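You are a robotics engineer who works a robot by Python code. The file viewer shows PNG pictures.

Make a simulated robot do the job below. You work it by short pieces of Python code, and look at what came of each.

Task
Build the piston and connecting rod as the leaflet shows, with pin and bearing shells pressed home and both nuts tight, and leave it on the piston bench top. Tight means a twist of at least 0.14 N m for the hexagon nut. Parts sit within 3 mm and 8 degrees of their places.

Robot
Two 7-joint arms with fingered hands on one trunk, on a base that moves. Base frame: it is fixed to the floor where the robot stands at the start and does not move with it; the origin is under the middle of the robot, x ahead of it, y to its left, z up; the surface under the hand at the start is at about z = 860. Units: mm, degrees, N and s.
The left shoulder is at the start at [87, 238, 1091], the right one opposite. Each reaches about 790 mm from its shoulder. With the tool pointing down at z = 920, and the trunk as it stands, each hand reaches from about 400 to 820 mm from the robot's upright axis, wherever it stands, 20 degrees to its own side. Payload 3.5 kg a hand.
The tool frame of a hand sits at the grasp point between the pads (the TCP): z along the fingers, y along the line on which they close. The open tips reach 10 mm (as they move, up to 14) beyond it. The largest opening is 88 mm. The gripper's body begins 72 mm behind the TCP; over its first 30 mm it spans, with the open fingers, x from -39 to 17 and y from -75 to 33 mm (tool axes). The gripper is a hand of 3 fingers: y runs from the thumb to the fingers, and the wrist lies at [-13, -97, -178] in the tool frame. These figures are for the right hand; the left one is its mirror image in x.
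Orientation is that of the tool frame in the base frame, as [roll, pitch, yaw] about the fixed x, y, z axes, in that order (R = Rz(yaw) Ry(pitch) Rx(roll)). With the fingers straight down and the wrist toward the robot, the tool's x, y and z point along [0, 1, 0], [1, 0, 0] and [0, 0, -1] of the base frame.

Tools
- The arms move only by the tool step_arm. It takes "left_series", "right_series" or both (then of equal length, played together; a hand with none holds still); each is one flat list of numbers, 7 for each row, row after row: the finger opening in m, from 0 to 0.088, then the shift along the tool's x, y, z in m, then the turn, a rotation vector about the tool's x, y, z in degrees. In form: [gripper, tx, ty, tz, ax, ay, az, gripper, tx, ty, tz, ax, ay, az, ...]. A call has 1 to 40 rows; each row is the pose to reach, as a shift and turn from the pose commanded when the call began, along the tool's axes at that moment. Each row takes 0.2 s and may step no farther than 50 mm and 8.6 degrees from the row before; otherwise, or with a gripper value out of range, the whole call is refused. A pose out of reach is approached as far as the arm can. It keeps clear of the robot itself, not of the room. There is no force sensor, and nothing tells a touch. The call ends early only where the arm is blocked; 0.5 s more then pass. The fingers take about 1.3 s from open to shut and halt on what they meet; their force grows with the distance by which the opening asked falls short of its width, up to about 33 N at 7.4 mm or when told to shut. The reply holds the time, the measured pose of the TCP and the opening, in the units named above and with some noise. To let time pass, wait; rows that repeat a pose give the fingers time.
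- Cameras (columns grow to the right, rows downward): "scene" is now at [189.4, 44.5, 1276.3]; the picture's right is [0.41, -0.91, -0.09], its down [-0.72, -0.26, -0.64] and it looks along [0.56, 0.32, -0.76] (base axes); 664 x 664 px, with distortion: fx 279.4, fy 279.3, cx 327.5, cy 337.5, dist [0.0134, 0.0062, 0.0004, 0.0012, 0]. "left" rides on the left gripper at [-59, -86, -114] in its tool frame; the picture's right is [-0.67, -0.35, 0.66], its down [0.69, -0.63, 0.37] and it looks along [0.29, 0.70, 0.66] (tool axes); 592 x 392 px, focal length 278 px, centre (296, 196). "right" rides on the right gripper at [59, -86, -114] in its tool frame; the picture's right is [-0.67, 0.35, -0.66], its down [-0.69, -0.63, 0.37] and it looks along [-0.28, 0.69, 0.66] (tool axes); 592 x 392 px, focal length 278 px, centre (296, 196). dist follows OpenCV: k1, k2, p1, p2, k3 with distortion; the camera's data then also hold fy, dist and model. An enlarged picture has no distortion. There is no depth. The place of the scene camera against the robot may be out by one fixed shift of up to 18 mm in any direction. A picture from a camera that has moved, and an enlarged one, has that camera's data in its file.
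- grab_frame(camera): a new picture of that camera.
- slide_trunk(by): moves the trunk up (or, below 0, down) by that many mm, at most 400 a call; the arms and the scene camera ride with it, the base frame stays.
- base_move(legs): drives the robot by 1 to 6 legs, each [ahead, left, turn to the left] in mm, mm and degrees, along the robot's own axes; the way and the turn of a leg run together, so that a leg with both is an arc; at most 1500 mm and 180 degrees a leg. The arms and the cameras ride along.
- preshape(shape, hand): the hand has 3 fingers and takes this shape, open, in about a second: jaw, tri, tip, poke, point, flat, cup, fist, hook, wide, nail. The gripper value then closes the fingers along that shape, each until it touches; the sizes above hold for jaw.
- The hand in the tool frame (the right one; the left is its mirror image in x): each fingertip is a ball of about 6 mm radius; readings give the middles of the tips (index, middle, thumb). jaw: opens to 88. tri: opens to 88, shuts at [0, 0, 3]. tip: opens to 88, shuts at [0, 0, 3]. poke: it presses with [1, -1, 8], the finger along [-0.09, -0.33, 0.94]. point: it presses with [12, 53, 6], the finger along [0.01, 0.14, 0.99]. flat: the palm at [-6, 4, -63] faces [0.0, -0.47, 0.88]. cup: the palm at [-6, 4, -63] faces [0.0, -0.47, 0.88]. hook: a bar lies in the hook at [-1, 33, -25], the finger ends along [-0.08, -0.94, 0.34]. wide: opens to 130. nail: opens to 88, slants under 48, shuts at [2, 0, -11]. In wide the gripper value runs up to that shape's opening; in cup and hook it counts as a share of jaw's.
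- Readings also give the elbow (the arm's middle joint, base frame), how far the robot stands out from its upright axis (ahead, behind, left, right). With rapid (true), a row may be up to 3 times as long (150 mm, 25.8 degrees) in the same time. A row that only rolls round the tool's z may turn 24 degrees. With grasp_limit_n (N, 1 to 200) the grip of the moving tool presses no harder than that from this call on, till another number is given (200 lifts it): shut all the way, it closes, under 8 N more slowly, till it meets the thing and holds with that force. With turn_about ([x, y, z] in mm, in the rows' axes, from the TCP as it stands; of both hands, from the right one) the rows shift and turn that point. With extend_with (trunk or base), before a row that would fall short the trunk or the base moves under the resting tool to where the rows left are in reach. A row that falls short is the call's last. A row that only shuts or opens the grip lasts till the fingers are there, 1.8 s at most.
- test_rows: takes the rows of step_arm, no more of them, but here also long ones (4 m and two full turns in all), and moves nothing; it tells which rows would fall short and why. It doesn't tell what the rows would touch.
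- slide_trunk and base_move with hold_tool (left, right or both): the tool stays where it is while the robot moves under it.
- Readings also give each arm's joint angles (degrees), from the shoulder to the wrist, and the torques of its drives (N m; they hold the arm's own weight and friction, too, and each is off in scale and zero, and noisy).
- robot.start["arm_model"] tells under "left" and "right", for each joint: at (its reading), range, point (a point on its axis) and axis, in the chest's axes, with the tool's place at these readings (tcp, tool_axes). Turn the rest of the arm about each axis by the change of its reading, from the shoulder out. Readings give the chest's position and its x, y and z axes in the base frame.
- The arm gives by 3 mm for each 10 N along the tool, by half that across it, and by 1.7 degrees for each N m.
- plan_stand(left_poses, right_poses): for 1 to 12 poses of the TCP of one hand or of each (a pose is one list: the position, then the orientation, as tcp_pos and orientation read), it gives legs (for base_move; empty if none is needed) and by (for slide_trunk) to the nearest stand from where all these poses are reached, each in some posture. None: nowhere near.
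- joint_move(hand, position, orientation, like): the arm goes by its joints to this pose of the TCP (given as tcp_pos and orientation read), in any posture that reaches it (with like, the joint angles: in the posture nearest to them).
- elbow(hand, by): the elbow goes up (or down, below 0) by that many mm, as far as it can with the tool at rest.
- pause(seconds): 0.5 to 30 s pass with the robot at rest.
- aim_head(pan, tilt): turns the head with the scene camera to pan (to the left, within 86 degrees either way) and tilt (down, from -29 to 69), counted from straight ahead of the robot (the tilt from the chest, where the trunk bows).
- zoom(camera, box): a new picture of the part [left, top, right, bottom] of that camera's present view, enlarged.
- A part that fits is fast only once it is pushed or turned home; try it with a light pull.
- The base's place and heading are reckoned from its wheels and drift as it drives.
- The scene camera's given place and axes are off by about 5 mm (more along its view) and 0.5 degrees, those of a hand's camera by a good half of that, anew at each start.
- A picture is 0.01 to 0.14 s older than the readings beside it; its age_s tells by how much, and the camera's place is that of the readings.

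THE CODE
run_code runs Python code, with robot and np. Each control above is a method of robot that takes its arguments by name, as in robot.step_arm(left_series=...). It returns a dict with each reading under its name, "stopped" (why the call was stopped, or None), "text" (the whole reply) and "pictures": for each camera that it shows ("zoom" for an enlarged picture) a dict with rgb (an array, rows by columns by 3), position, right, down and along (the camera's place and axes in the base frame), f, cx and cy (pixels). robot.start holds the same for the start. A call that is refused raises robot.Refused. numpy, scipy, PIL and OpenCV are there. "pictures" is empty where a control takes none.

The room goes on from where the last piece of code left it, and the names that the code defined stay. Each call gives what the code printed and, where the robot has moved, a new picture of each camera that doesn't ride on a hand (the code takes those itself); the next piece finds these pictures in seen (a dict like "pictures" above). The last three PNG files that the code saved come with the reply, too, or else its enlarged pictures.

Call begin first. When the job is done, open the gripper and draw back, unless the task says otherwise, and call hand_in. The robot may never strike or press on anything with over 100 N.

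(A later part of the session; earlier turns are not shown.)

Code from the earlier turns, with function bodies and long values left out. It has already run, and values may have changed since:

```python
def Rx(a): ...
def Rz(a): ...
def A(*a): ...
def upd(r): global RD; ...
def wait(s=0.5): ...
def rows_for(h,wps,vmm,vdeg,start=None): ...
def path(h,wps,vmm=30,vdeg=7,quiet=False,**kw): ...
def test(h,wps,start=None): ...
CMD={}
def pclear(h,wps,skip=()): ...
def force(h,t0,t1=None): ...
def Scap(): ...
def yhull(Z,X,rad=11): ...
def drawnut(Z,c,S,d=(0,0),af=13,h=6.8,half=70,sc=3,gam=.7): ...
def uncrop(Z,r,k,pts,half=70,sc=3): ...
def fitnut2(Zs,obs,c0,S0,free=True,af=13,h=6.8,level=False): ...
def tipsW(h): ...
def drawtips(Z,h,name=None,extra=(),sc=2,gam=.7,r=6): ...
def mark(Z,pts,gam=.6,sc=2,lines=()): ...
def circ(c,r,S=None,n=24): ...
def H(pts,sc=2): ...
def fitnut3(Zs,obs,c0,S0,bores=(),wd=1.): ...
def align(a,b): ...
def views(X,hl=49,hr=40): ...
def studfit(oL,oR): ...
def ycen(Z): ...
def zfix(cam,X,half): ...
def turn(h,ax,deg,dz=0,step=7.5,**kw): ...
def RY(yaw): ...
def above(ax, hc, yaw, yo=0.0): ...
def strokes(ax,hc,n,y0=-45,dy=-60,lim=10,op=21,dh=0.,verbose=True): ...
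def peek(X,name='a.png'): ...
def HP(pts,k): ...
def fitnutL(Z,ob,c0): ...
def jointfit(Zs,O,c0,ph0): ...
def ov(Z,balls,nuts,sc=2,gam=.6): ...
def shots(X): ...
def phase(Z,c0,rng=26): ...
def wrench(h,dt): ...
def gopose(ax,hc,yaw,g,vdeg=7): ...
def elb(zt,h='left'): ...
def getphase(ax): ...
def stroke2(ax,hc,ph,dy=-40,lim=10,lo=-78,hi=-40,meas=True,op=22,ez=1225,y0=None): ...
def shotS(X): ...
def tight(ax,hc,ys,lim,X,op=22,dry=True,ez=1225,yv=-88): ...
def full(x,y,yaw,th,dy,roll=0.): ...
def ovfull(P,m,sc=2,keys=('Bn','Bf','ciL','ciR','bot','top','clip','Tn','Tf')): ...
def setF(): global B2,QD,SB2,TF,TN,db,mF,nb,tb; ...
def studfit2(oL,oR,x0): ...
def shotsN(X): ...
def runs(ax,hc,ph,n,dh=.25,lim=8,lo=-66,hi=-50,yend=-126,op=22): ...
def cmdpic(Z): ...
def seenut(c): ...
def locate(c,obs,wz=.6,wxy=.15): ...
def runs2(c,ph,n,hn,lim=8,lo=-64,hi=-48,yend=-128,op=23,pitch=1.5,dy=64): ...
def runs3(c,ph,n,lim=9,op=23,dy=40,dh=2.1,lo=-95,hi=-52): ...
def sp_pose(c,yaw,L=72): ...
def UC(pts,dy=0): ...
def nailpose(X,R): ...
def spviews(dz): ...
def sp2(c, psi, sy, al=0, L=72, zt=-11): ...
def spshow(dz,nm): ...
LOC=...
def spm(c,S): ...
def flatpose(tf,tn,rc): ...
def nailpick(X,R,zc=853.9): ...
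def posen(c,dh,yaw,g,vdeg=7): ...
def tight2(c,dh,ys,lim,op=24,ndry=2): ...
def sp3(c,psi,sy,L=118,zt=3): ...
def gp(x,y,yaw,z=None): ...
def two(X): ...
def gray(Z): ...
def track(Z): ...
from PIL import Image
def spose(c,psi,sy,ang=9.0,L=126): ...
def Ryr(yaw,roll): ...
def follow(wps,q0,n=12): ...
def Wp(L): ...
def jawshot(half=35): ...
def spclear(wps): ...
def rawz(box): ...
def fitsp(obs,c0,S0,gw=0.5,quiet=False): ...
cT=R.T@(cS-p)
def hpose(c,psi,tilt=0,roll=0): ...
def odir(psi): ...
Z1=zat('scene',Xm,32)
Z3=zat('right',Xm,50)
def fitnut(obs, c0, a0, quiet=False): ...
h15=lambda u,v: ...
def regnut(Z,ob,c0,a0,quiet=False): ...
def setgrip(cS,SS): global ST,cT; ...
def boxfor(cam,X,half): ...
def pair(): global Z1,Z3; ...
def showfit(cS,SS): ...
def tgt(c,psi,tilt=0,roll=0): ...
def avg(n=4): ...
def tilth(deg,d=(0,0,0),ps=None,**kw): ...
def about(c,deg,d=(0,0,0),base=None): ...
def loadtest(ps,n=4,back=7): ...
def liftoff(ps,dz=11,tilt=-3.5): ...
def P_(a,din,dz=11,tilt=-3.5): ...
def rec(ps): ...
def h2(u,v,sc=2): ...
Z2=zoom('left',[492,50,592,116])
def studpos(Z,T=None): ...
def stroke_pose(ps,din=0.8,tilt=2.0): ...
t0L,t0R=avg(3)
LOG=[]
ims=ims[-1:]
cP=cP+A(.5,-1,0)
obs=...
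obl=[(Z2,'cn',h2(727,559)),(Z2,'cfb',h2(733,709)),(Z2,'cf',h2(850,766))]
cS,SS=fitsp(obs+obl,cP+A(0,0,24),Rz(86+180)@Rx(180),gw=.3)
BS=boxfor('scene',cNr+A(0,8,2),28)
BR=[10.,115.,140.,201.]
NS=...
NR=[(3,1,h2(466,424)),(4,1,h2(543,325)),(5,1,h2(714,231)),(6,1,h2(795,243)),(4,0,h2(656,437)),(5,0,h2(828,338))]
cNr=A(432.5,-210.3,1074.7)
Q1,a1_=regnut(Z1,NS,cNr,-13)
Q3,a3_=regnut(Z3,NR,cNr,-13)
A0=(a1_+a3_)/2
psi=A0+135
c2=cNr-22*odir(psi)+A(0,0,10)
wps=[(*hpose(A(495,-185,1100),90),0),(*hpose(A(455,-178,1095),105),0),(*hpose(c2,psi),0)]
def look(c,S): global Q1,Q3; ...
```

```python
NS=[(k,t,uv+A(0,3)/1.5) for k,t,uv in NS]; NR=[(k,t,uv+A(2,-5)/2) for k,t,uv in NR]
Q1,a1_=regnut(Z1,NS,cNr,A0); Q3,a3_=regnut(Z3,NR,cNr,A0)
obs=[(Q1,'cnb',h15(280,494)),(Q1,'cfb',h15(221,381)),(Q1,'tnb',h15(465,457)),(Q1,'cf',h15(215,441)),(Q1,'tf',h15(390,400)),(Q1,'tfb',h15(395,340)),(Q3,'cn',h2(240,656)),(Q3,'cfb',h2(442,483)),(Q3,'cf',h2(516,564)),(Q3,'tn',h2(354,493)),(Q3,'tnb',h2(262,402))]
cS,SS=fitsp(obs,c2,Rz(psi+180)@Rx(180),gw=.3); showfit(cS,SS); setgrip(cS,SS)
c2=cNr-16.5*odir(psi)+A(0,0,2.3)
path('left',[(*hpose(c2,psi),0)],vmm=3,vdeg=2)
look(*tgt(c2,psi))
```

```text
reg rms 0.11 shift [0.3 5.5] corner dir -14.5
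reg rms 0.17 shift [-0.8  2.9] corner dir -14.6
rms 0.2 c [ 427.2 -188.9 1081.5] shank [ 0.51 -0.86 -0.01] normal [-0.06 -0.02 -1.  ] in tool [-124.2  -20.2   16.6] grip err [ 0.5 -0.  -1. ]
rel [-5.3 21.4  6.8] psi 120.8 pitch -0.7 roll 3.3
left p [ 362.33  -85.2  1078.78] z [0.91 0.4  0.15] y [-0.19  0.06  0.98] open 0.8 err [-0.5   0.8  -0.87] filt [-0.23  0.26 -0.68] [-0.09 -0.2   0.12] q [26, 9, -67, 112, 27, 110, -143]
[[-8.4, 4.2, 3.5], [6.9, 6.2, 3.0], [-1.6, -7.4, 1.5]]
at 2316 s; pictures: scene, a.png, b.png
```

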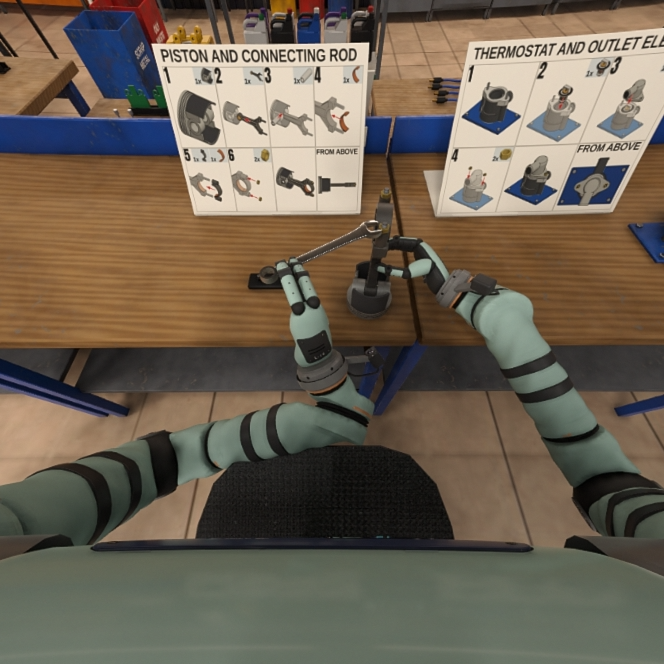

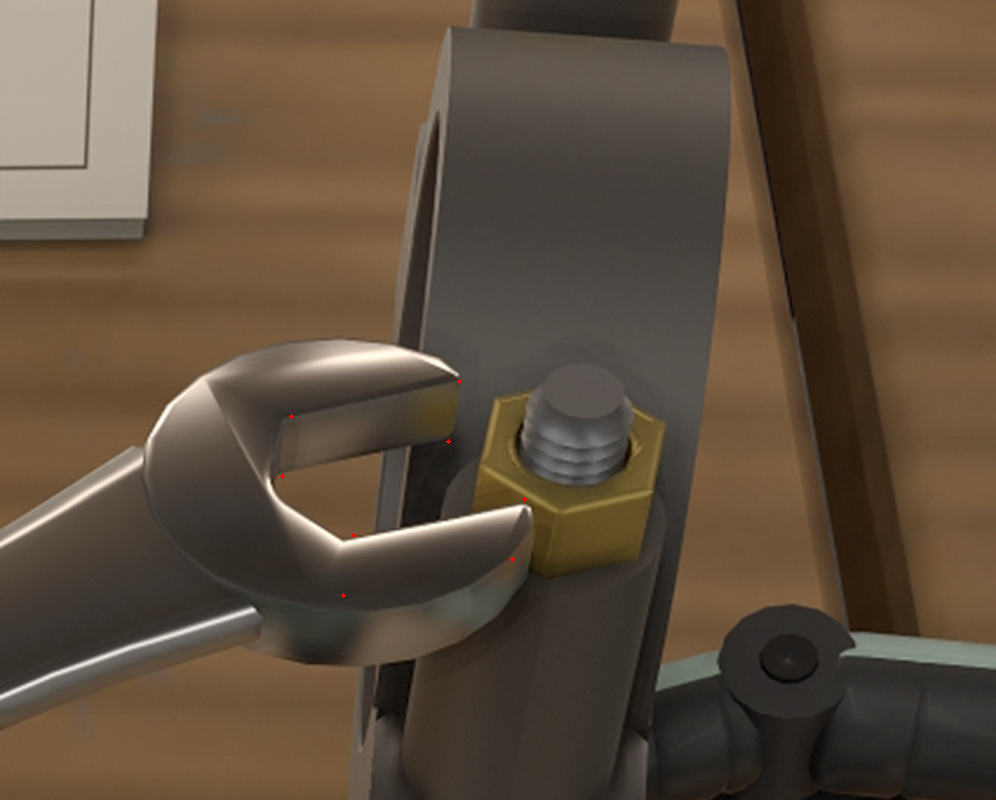

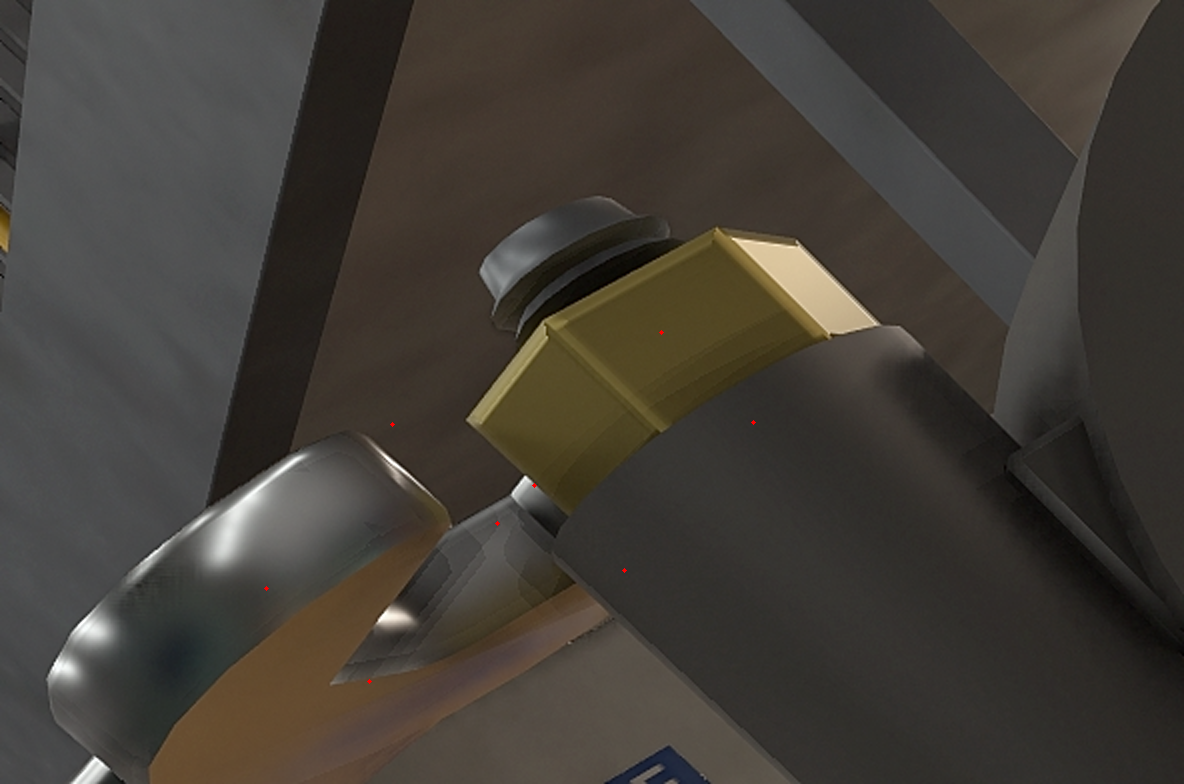

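```python
obs=[(Q1,'cnb',h15(344,543)),(Q1,'cfb',h15(281,418)),(Q1,'tnb',h15(527,506)),(Q1,'cf',h15(275,475)),(Q1,'tf',h15(454,435)),(Q1,'tfb',h15(459,377)),(Q3,'cn',h2(331,685)),(Q3,'cfb',h2(511,494)),(Q3,'tn',h2(452,526)),(Q3,'tnb',h2(356,432))]
cS,SS=fitsp(obs,c2,Rz(psi+180)@Rx(180),gw=.3); showfit(cS,SS); print((cS-c2).round(1)); assert np.linalg.norm(cS-c2)<2.5
setgrip(cS,SS); cP=cNr+A(0,0,2.3); t0R=np.array(RD['right_joint torques'])
TS=gray(Z1)[243:312,350:420].copy(); s0=studpos(Z1)[0]
for d in (15.5,12.5,9.5,5,1):
    path('left',[(*hpose(cP-d*odir(psi),psi),0)],vmm=2.5,vdeg=2,quiet=True); pair(); s,m_=studpos(Z1); print(d,((s-s0)/8.5).round(1),m_,force('right',t0R).round(1))
    if np.linalg.norm(s-s0)>12: break
look(*tgt(cP-d*odir(psi),psi))
```

```text
rms 0.24 c [ 427.1 -193.9 1077.7] shank [ 0.5  -0.86  0.01] normal [ 0.01 -0.   -1.  ] in tool [-123.9  -20.4   15.5] grip err [ 0.4  0.2 -0.9]
rel [-5.4 16.4  3. ] psi 120.3 pitch 0.4 roll -0.6
[-1.   0.5  0.7]
15.5 [ 0.1 -0.1] 0.99 [-0.5 -0.2 -0.1]
12.5 [0.  0.1] 0.99 [-0.4  0.   0.1]
9.5 [ 0.7 -1.4] 0.82 [ 0.1 -0.2 -0. ]
[[-8.4, 4.2, 3.5], [6.9, 6.2, 3.0], [-1.6, -7.4, 1.5]]
at 2318 s; pictures: scene, a.png, b.png
```

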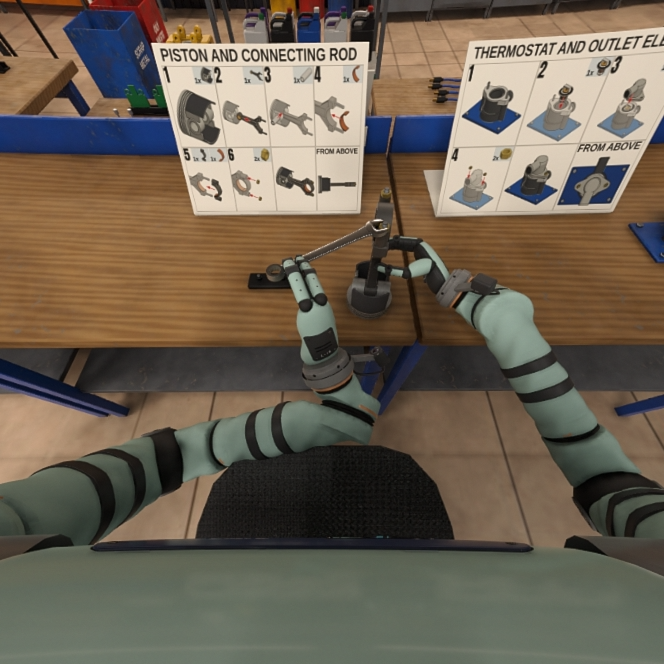

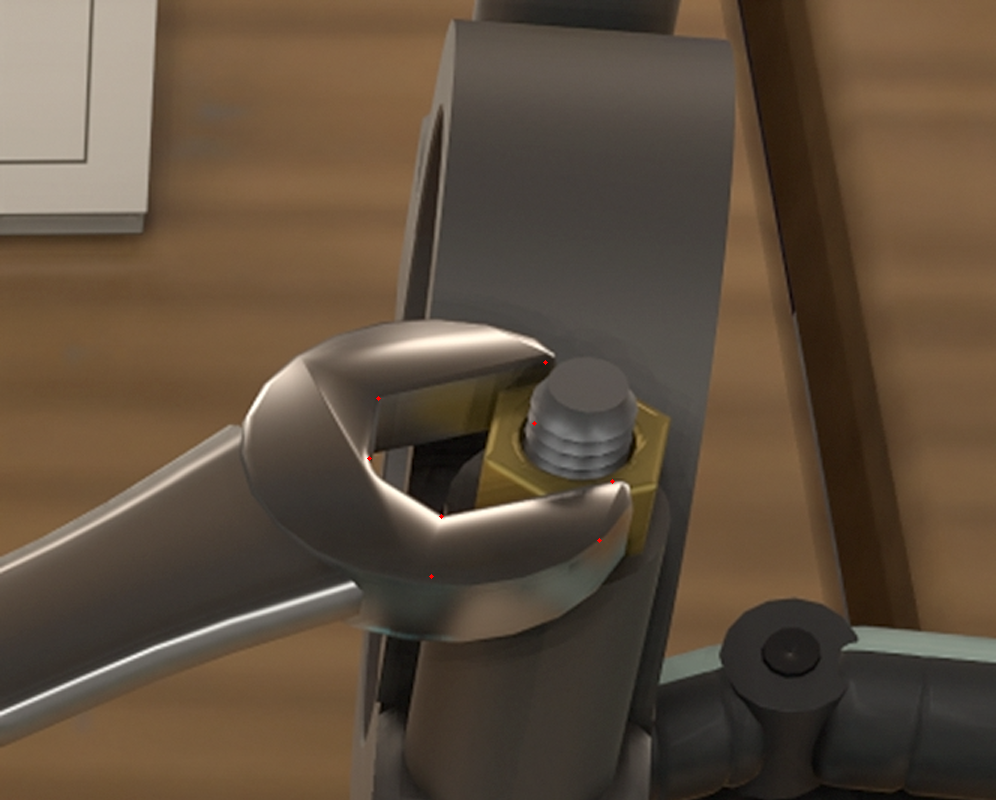

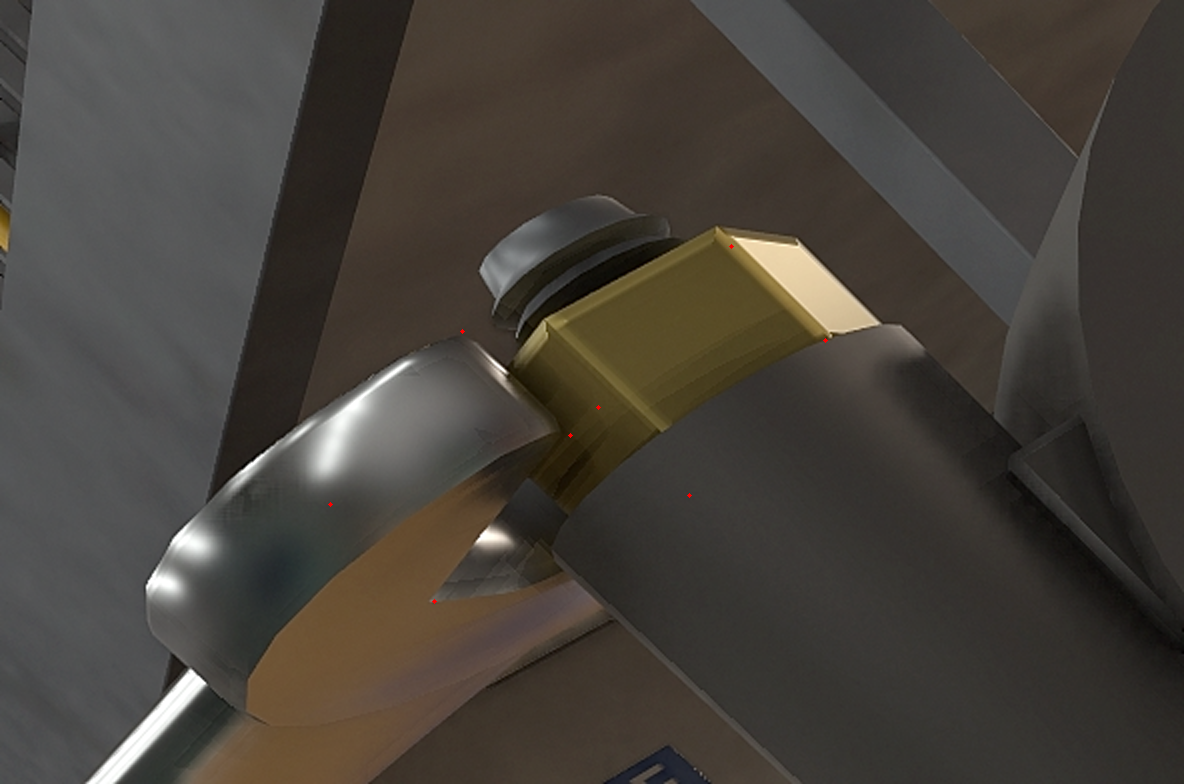

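```python
for d in (5,1):
    path('left',[(*hpose(cP-d*odir(psi),psi),0)],vmm=2.5,vdeg=2,quiet=True); f=force('right',t0R); print(d,f.round(1)); assert np.linalg.norm(f[:2])<2.5
cP=cP+A(0,0,-1.3)
path('left',[(*stroke_pose(psi),0)],vmm=2,vdeg=1.5,quiet=True)
def rec(ps):
    tl=np.array(RD['left_joint torques']); tr=np.array(RD['right_joint torques']); wait(.5)
    tl=(tl+np.array(RD['left_joint torques']))/2; tr=(tr+np.array(RD['right_joint torques']))/2
    pair(); LOG.append(dict(ps=ps,tl=tl,tr=tr,Z1=Z1,Z3=Z3,q=np.array(RD['left_joint angles'])))
    print(round(ps,1),'R',wrench('right',tr-t0R).round(2),RD['left_fingertips'])
    ims.append(np.concatenate([mark(Z1,[],sc=.7,gam=.8)[:330,:460],mark(Z3,[],sc=.785,gam=.8)[:,:460]],0))
t0L,t0R=avg(2); LOG=[]; ims=[]; rec(psi)
for ps in (psi-7,psi-14,psi-21):
    path('left',[(*stroke_pose(ps),0)],vmm=3.5,vdeg=1.6,quiet=True); rec(ps)
    if np.linalg.norm(force('right',t0R,LOG[-1]['tr'])[:2])>5.5: break
Image.fromarray(np.concatenate(ims,1)).save('a.png')
```

```text
5 [-0.5 -0.1  0. ]
1 [0.1 0.1 0.4]
120.5 R [-0.31  0.11  0.04  0.    0.01 -0.06] [[-6.5, 3.5, 3.1], [7.2, 4.7, 2.9], [-0.1, -7.2, 1.8]]
113.5 R [-3.96  0.57  0.29 -0.01  0.   -0.04] [[-6.5, 3.5, 3.1], [7.2, 4.7, 2.9], [-0.1, -7.2, 1.8]]
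106.5 R [-5.97  1.99  0.37 -0.02 -0.01 -0.15] [[-6.5, 3.5, 3.1], [7.2, 4.7, 2.9], [-0.1, -7.2, 1.8]]
at 2326 s; pictures: scene, a.png
```

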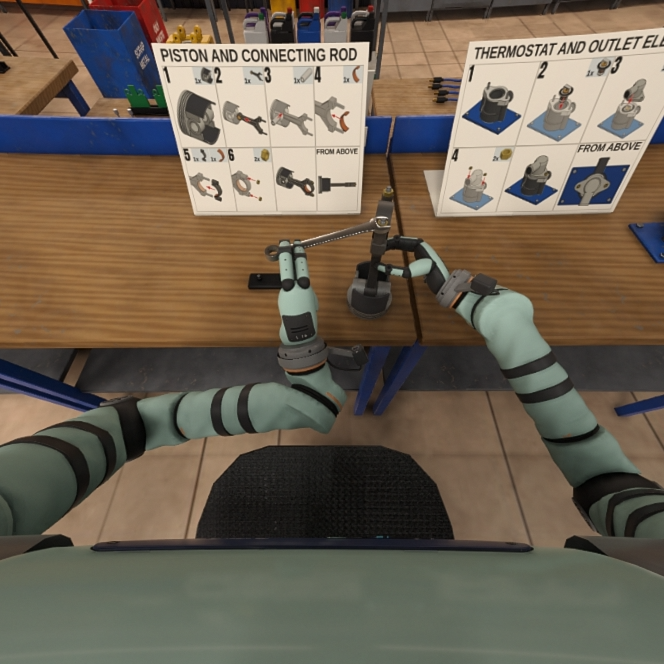

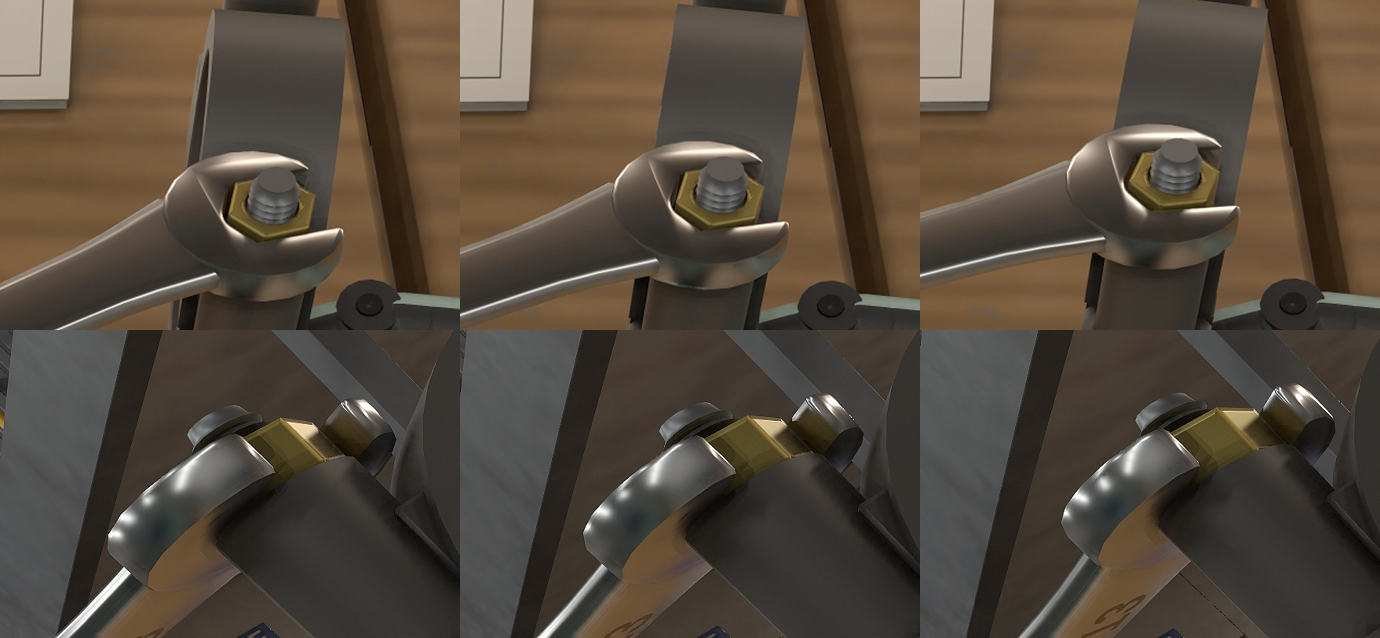

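```python
ims=ims[-1:]
for ps in (110,113,115.5):
    path('left',[(*stroke_pose(ps),0)],vmm=3.5,vdeg=1.6,quiet=True); rec(ps)
    if force('right',t0R,LOG[-1]['tr'])[0]>-.6: break
Image.fromarray(np.concatenate(ims,1)).save('a.png'); Image.fromarray(mark(Z1,[],sc=1.5,gam=.8)).save('b.png')
```

```text
110 R [-1.6   1.34  0.43 -0.01 -0.02  0.18] [[-6.5, 3.5, 3.1], [7.2, 4.7, 2.9], [-0.1, -7.2, 1.8]]
113 R [-0.2   1.05  0.12 -0.01 -0.02  0.14] [[-8.7, 4.1, 3.8], [7.2, 4.7, 2.9], [-0.1, -7.2, 1.8]]
115.5 R [ 0.35  0.4  -0.18 -0.01 -0.01  0.01] [[-8.7, 4.1, 3.8], [7.2, 4.7, 2.9], [-0.1, -7.2, 1.8]]
at 2330 s; pictures: scene, a.png, b.png
```

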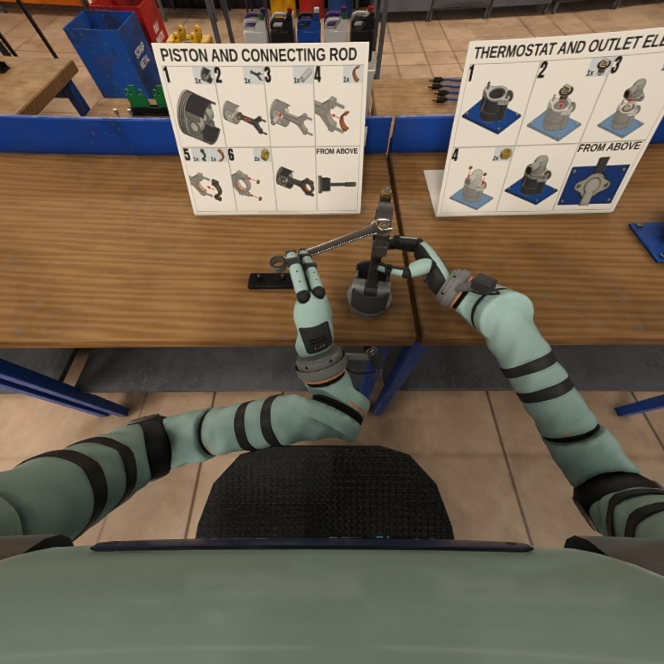

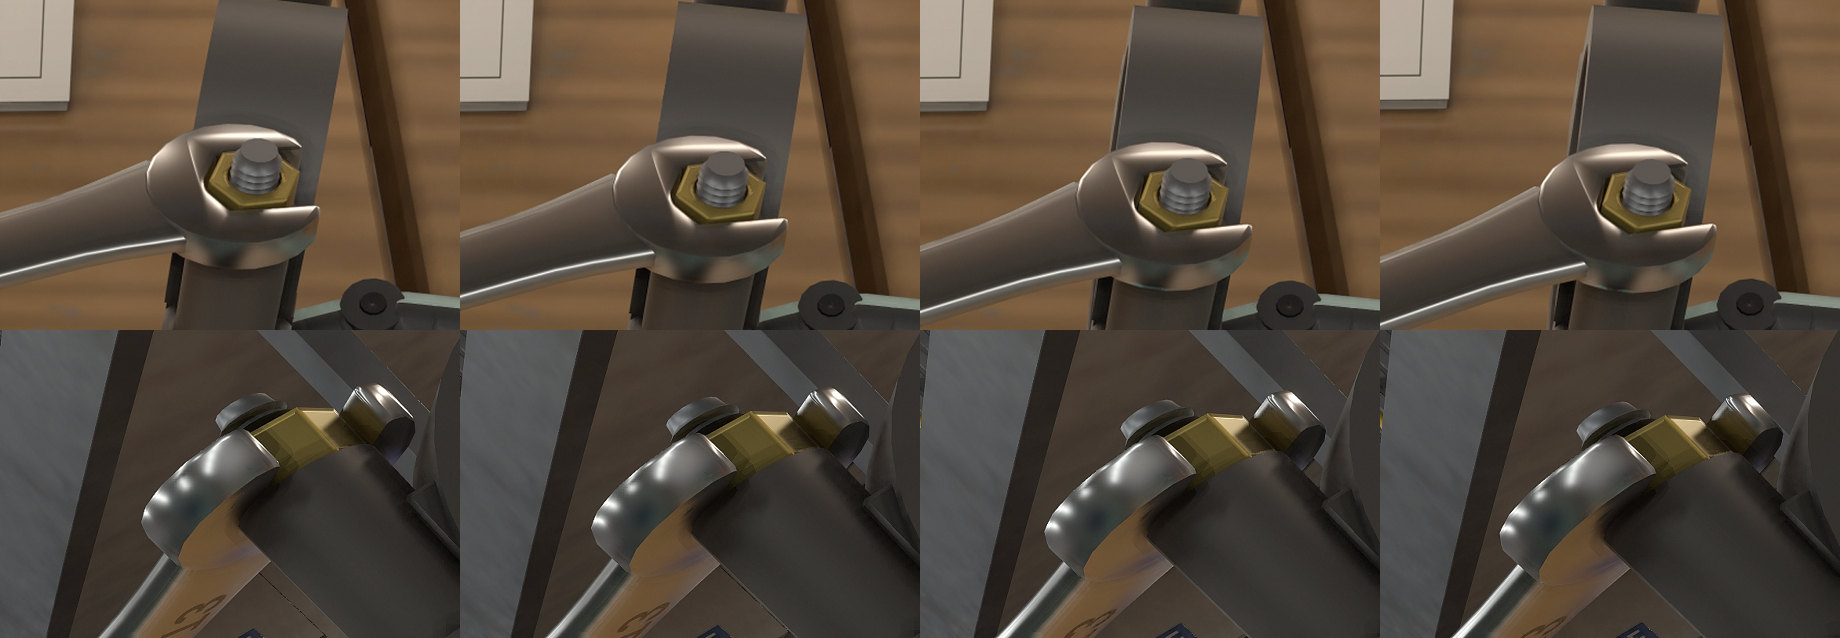

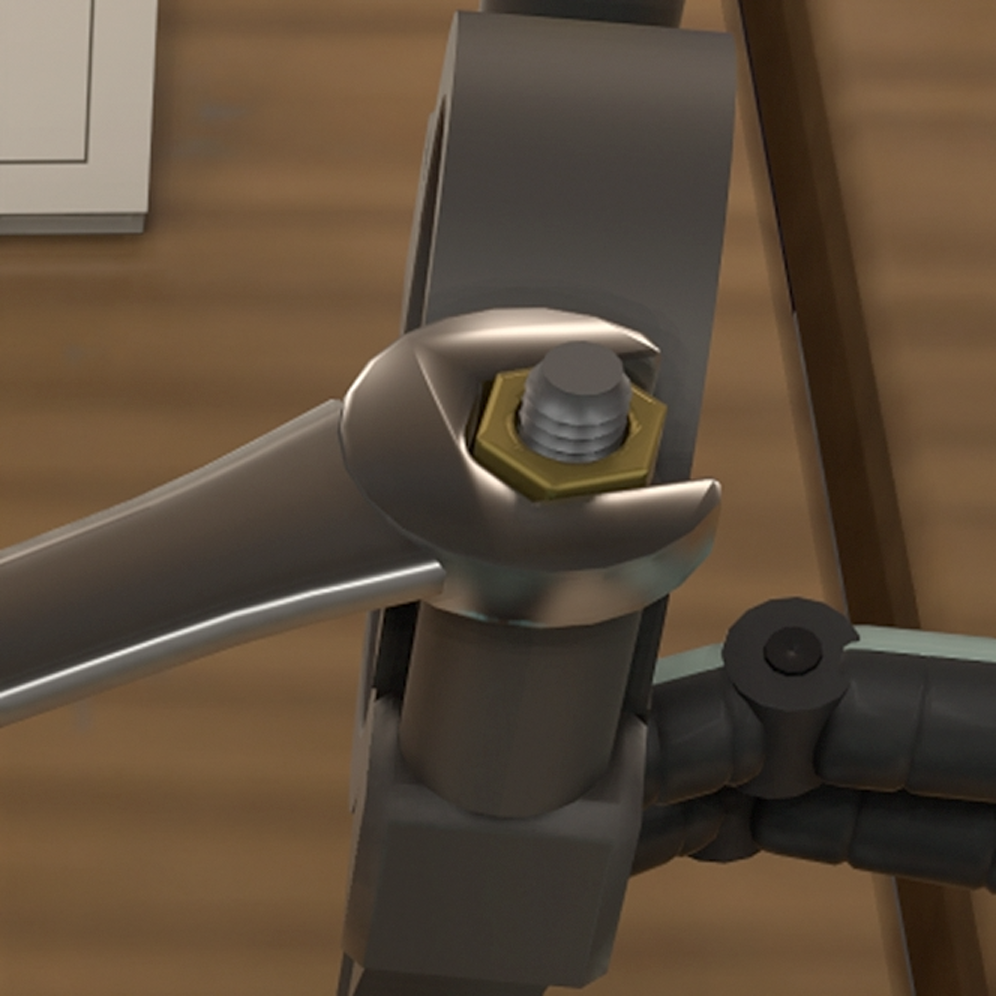

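```python
cP=cP+A(1.5,0,0)
path('left',[P_(116,1.2,2,0),P_(117.3,1.8,6,-1.5),P_(116,.8,9,-3),P_(117.3,1.8,11,-3.5),P_(116,.8,11,-3.5),P_(117.3,1.8,11,-3.5)],vmm=2.5,vdeg=1.2); print(force('right',t0R).round(1))
look(*tgt(cP+A(0,0,18),117))
```

```text
left p [ 374.39  -96.54 1089.53] z [0.92 0.35 0.14] y [-0.2   0.12  0.97] open 0.1 err [-0.63  1.07  0.41] filt [-0.49  0.36  0.23] [0.18 0.13 0.07] q [29, 8, -67, 112, 30, 110, -141]
[ 1.8 -0.3 -0.6]
[[-8.3, 2.8, 2.7], [9.4, 6.6, 4.0], [0.7, -7.9, 1.7]]
at 2332 s; pictures: scene, a.png, b.png
```

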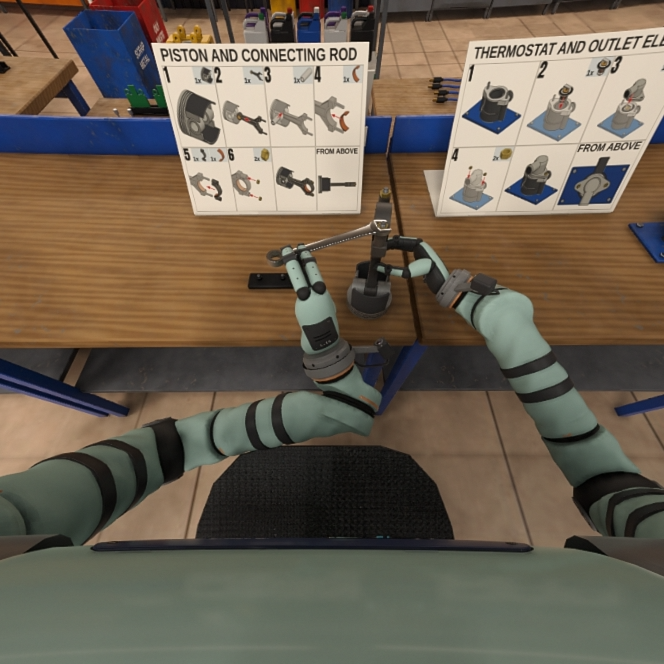

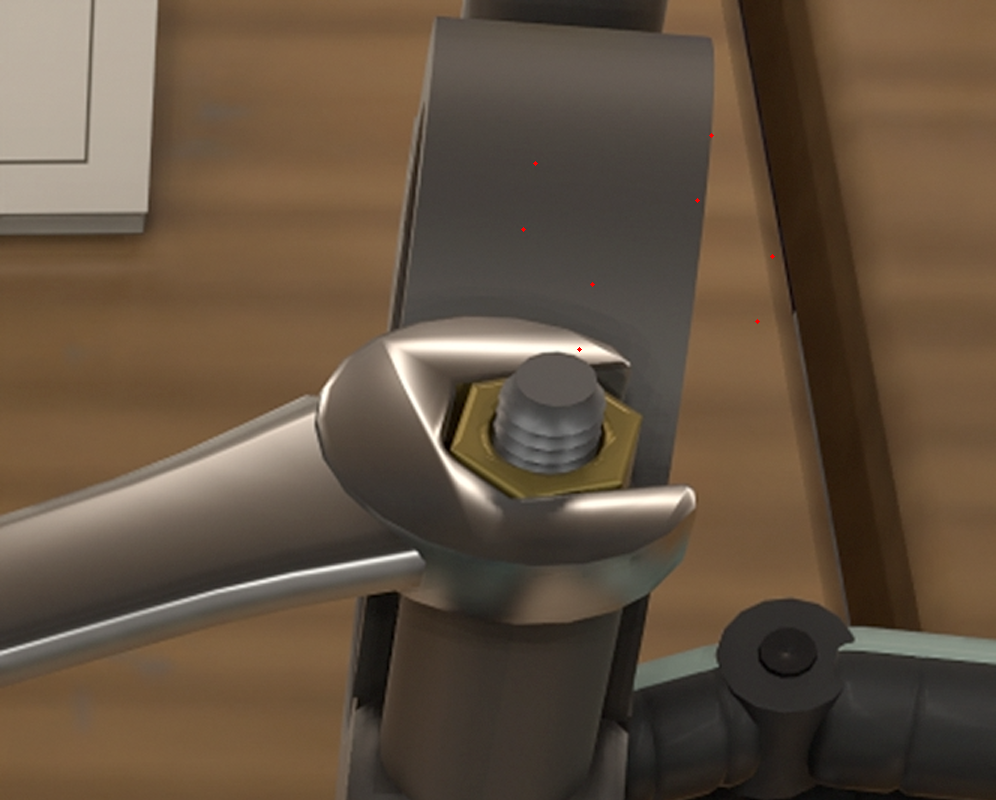

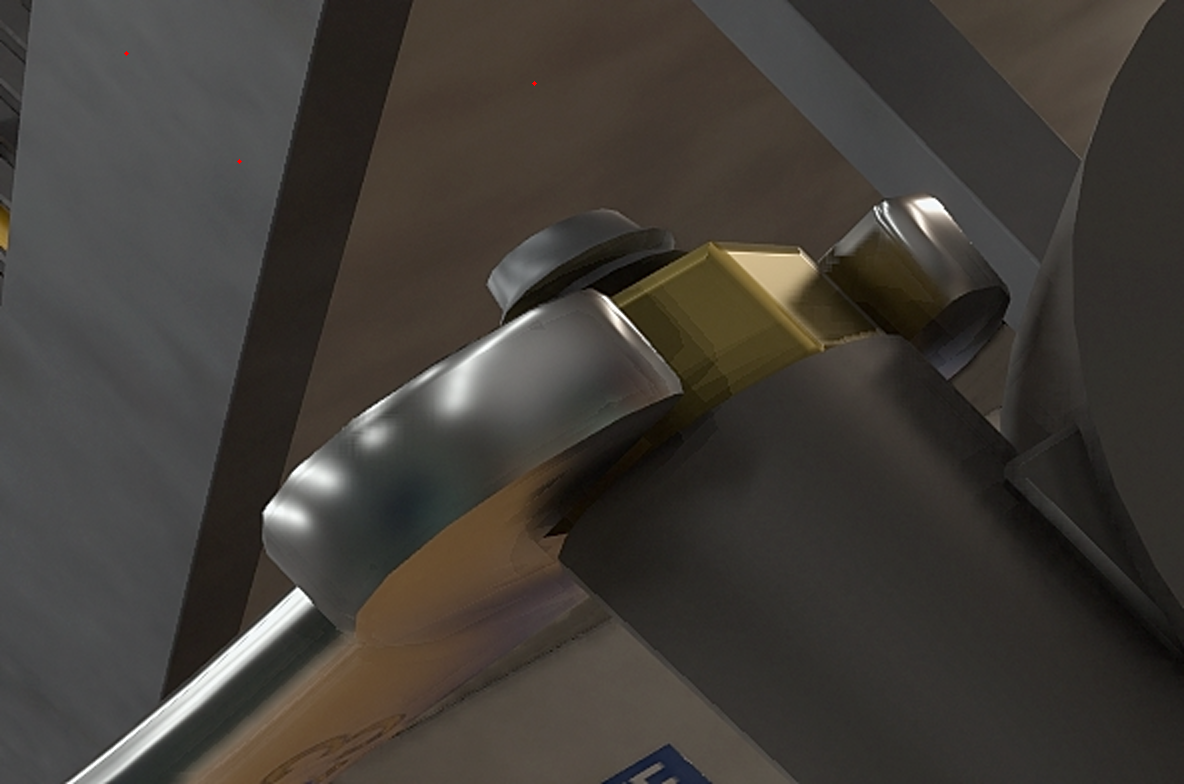

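```python
def P_(a,din,dz=11,tilt=-3.5,roll=0): return (*hpose(cP-din*odir(a)+A(0,0,dz-126*np.sin(np.radians(tilt))),a,tilt,roll),0)
path('left',[P_(117.5,-.3),P_(118.7,.3,11,-4,1.5),P_(117.5,-.8,11,-4,-1.5),P_(118.7,0,11,-4.5,0)],vmm=2,vdeg=1.2); print(force('right',t0R).round(1))
look(*tgt(cP+A(0,0,18),118))
```

```text
left p [ 372.39  -99.76 1089.71] z [0.91 0.38 0.14] y [-0.21  0.13  0.97] open 0.1 err [0.35 0.67 0.81] filt [-0.22  0.46  0.42] [0.38 0.15 0.01] q [28, 6, -66, 110, 28, 111, -141]
[ 0.8  0.6 -0.7]
[[-8.3, 2.8, 2.7], [9.4, 6.6, 4.0], [-0.1, -8.1, 2.3]]
at 2334 s; pictures: scene, a.png, b.png
```

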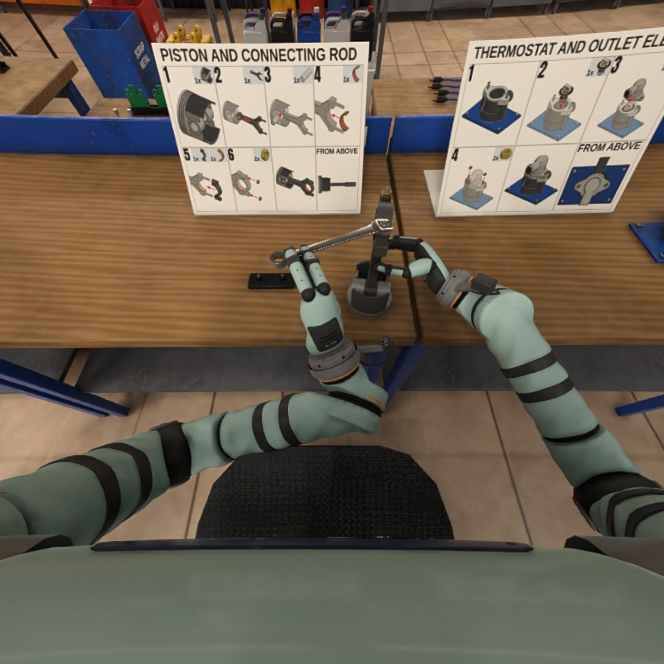

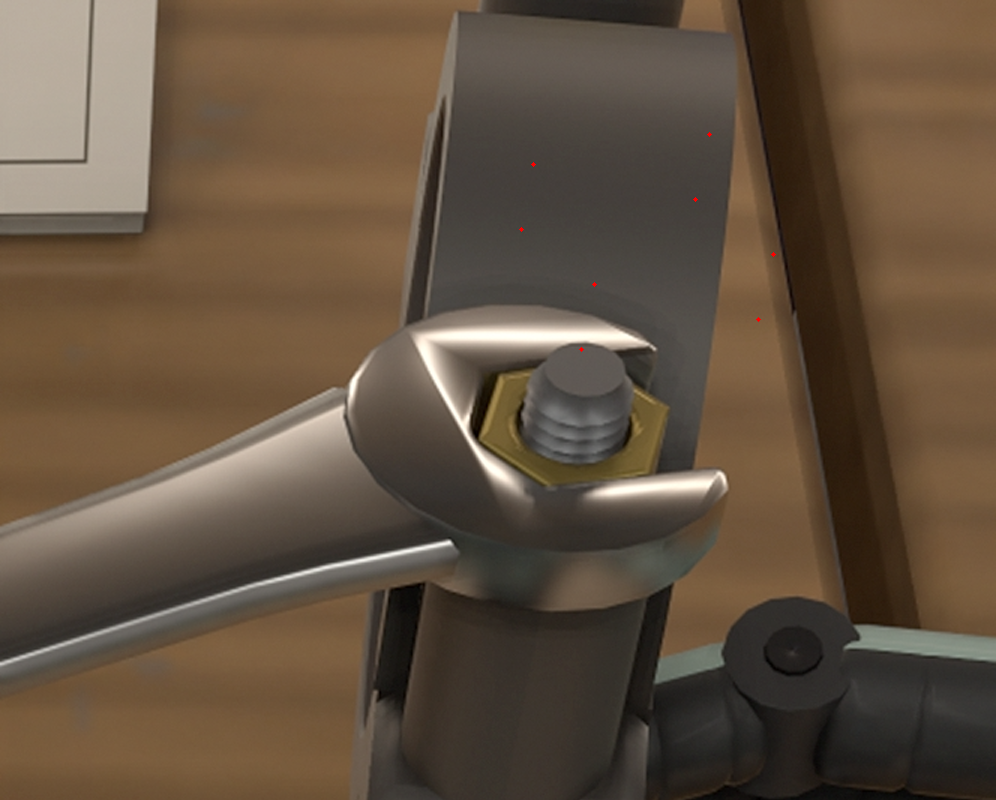

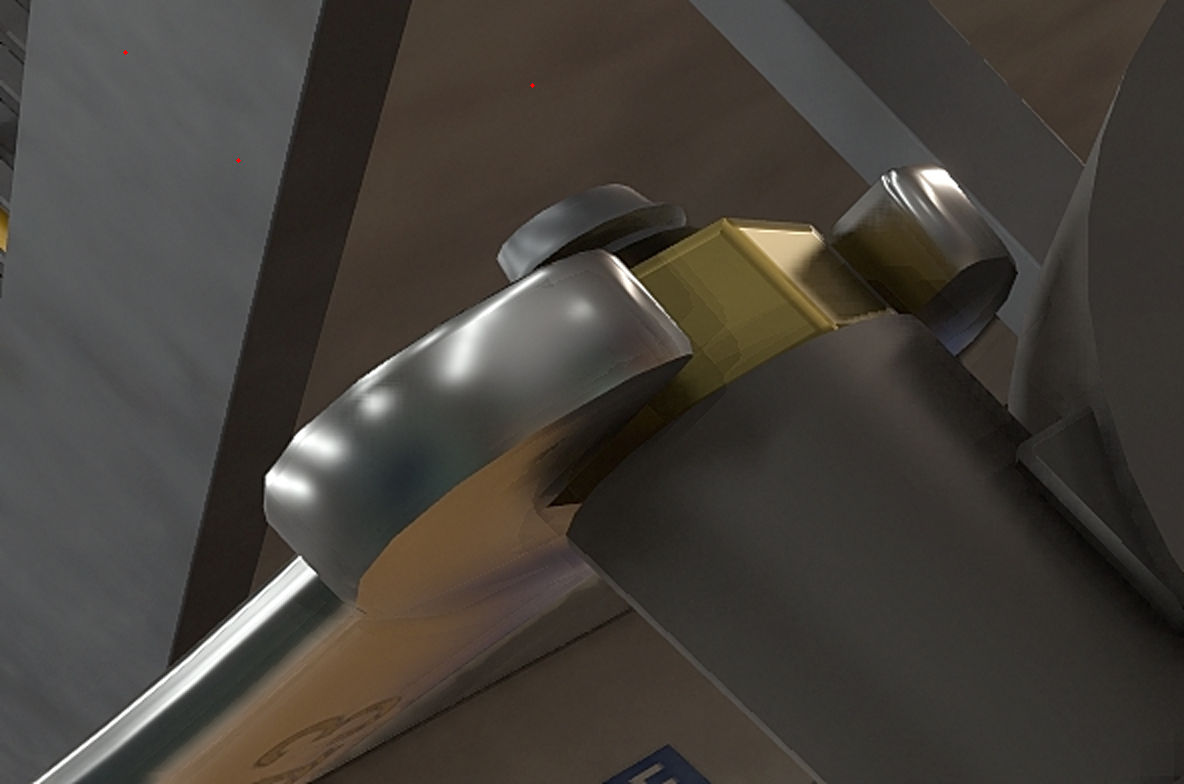

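```python
path('left',[P_(117.3,0,11,-4.5,3),P_(116.3,.5,11,-4.5,6),P_(117.3,-.3,11,-4.5,6)],vmm=2,vdeg=1.5); print(force('right',t0R).round(1))
look(*tgt(cP+A(0,0,18),117))
```

```text
left p [ 374.74  -98.65 1089.19] z [0.9  0.35 0.24] y [-0.29  0.09  0.95] open 0.2 err [-0.78  0.68 -0.77] filt [-0.41  0.54  0.02] [ 0.14  0.29 -0.03] q [31, 9, -67, 108, 25, 112, -138]
[0.4 0.7 0.1]
[[-7.3, 2.8, 3.4], [5.2, 5.4, 3.6], [-1.3, -8.1, 2.4]]
at 2336 s; pictures: scene, a.png, b.png
```

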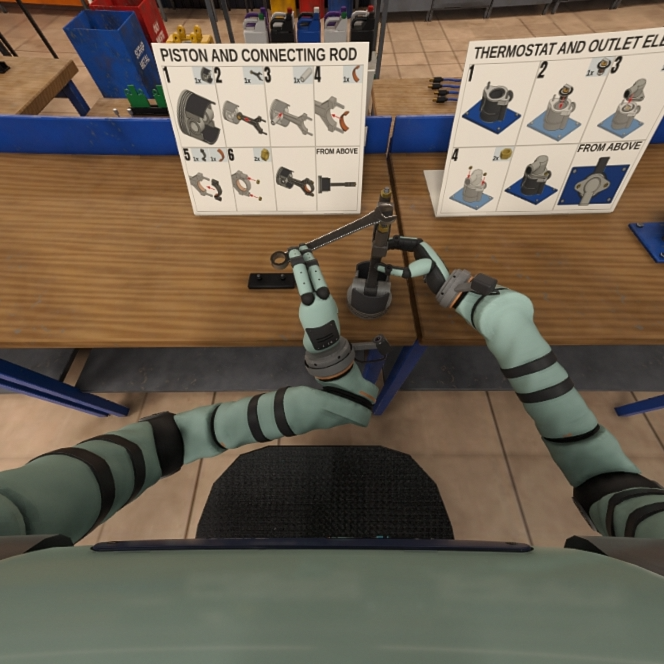

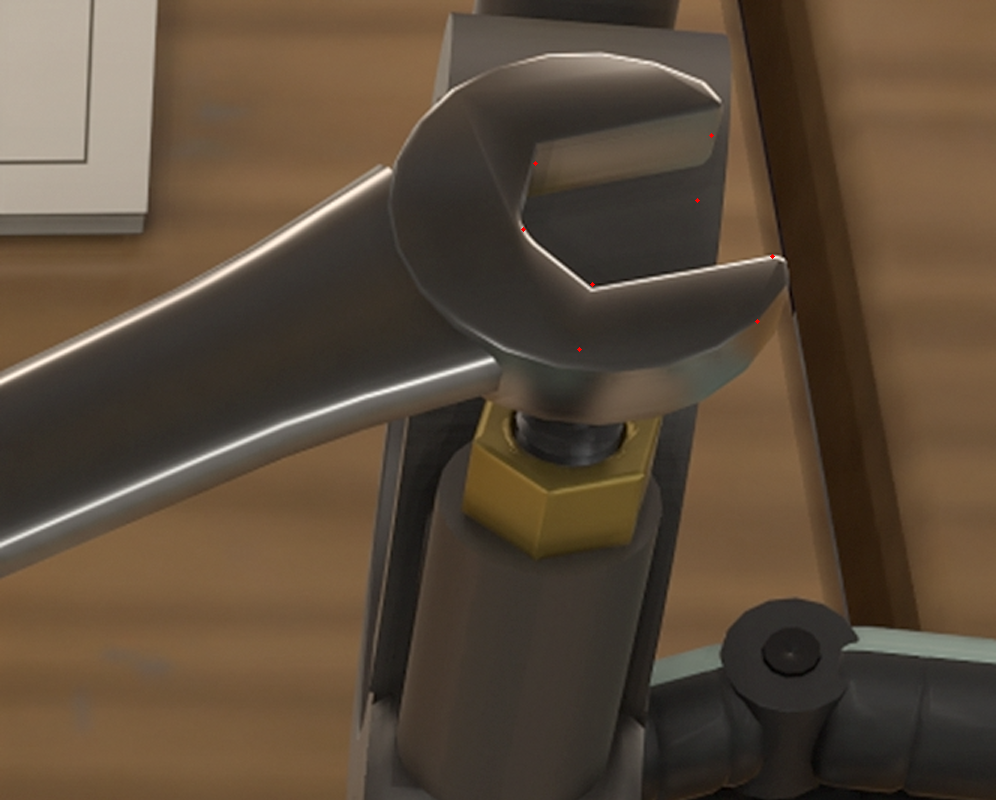

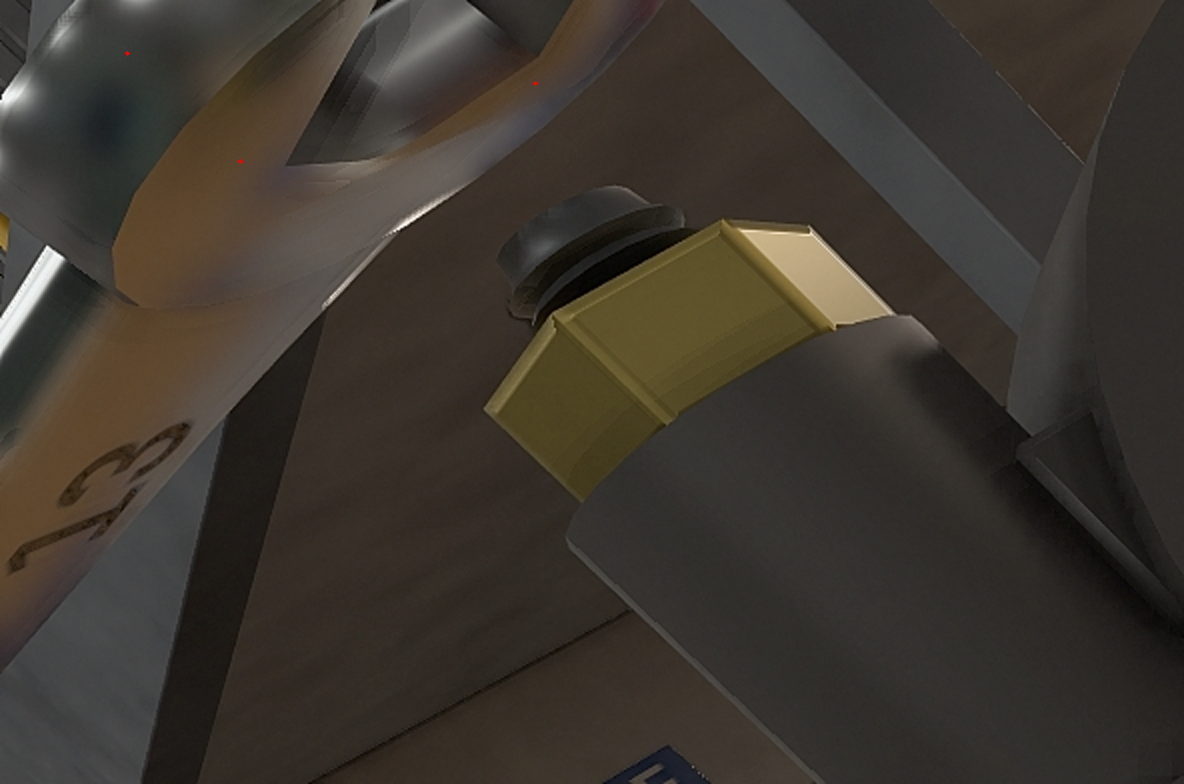

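```python
p,R=CMD['left']
wps=[(p+A(0,28,4),R,0),(*hpose(A(470,-150,1095),95,-2),0),(A(550,-10,1078),Ryr(-35,-170),0)]
print(pclear('left',wps),test('left',wps))
for p_,R_,g in rows_for('left',wps,25,8): print((p_+R_@cT).round(),end=' ')
path('left',wps,vmm=10,vdeg=4); print(RD['left_elbow'])
back=[(550,-10,1078,-35,-170),(570,-10,1055,-45,-135),(570,-10,1045,-55,-90),(560,-10,1042,-60,-60),(510,-20,995,-70,-25),(450,-40,935,-84,0)]
print(follow(back,np.array(RD['left_joint angles']))); print(test('left',Wp(back[1:])))
```

```text
(67.4, 'table') every row is in reach
left fingertips at the last pose, as now bent (base frame): [[523.0, 312.0, 1080.0], [528.0, 323.0, 1084.0], [526.0, 319.0, 1070.0]]
[ 434. -197. 1099.] [ 434. -183. 1101.] [ 444. -176. 1099.] [ 453. -169. 1097.] [ 462. -160. 1096.] [ 470. -150. 1095.] [ 474. -147. 1083.] [ 479. -143. 1070.] [ 484. -136. 1059.] [ 489. -127. 1047.] [ 495. -116. 1036.] left p [ 549.47   -9.36 1077.53] z [ 0.82 -0.57 -0.01] y [-0.1  -0.15  0.98] open 0.2 err [-0.56  0.66 -0.6 ] filt [-0.53  0.64 -0.47] [0.25 0.18 0.05] q [74, 63, -96, 106, 69, 84, -56]
[204.3, 595.4, 1146.6]
([array([  80.,   60., -103.,   84.,   39.,   82.,  -47.]), array([  89.,   59., -107.,   74.,    8.,   81.,  -57.]), array([  96.,   62., -110.,   81.,   -3.,   68.,  -67.]), array([  96.,   68., -111.,   99.,  -13.,   41.,  -82.]), array([  86.,   68., -107.,  110.,  -21.,   22., -100.])], (34.1, np.float64(3.4), 22))
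every row is in reach
left fingertips at the last pose, as now bent (base frame): [[439.0, 272.0, 931.0], [426.0, 268.0, 930.0], [432.0, 271.0, 942.0]]
at 2342 s; pictures: scene
```

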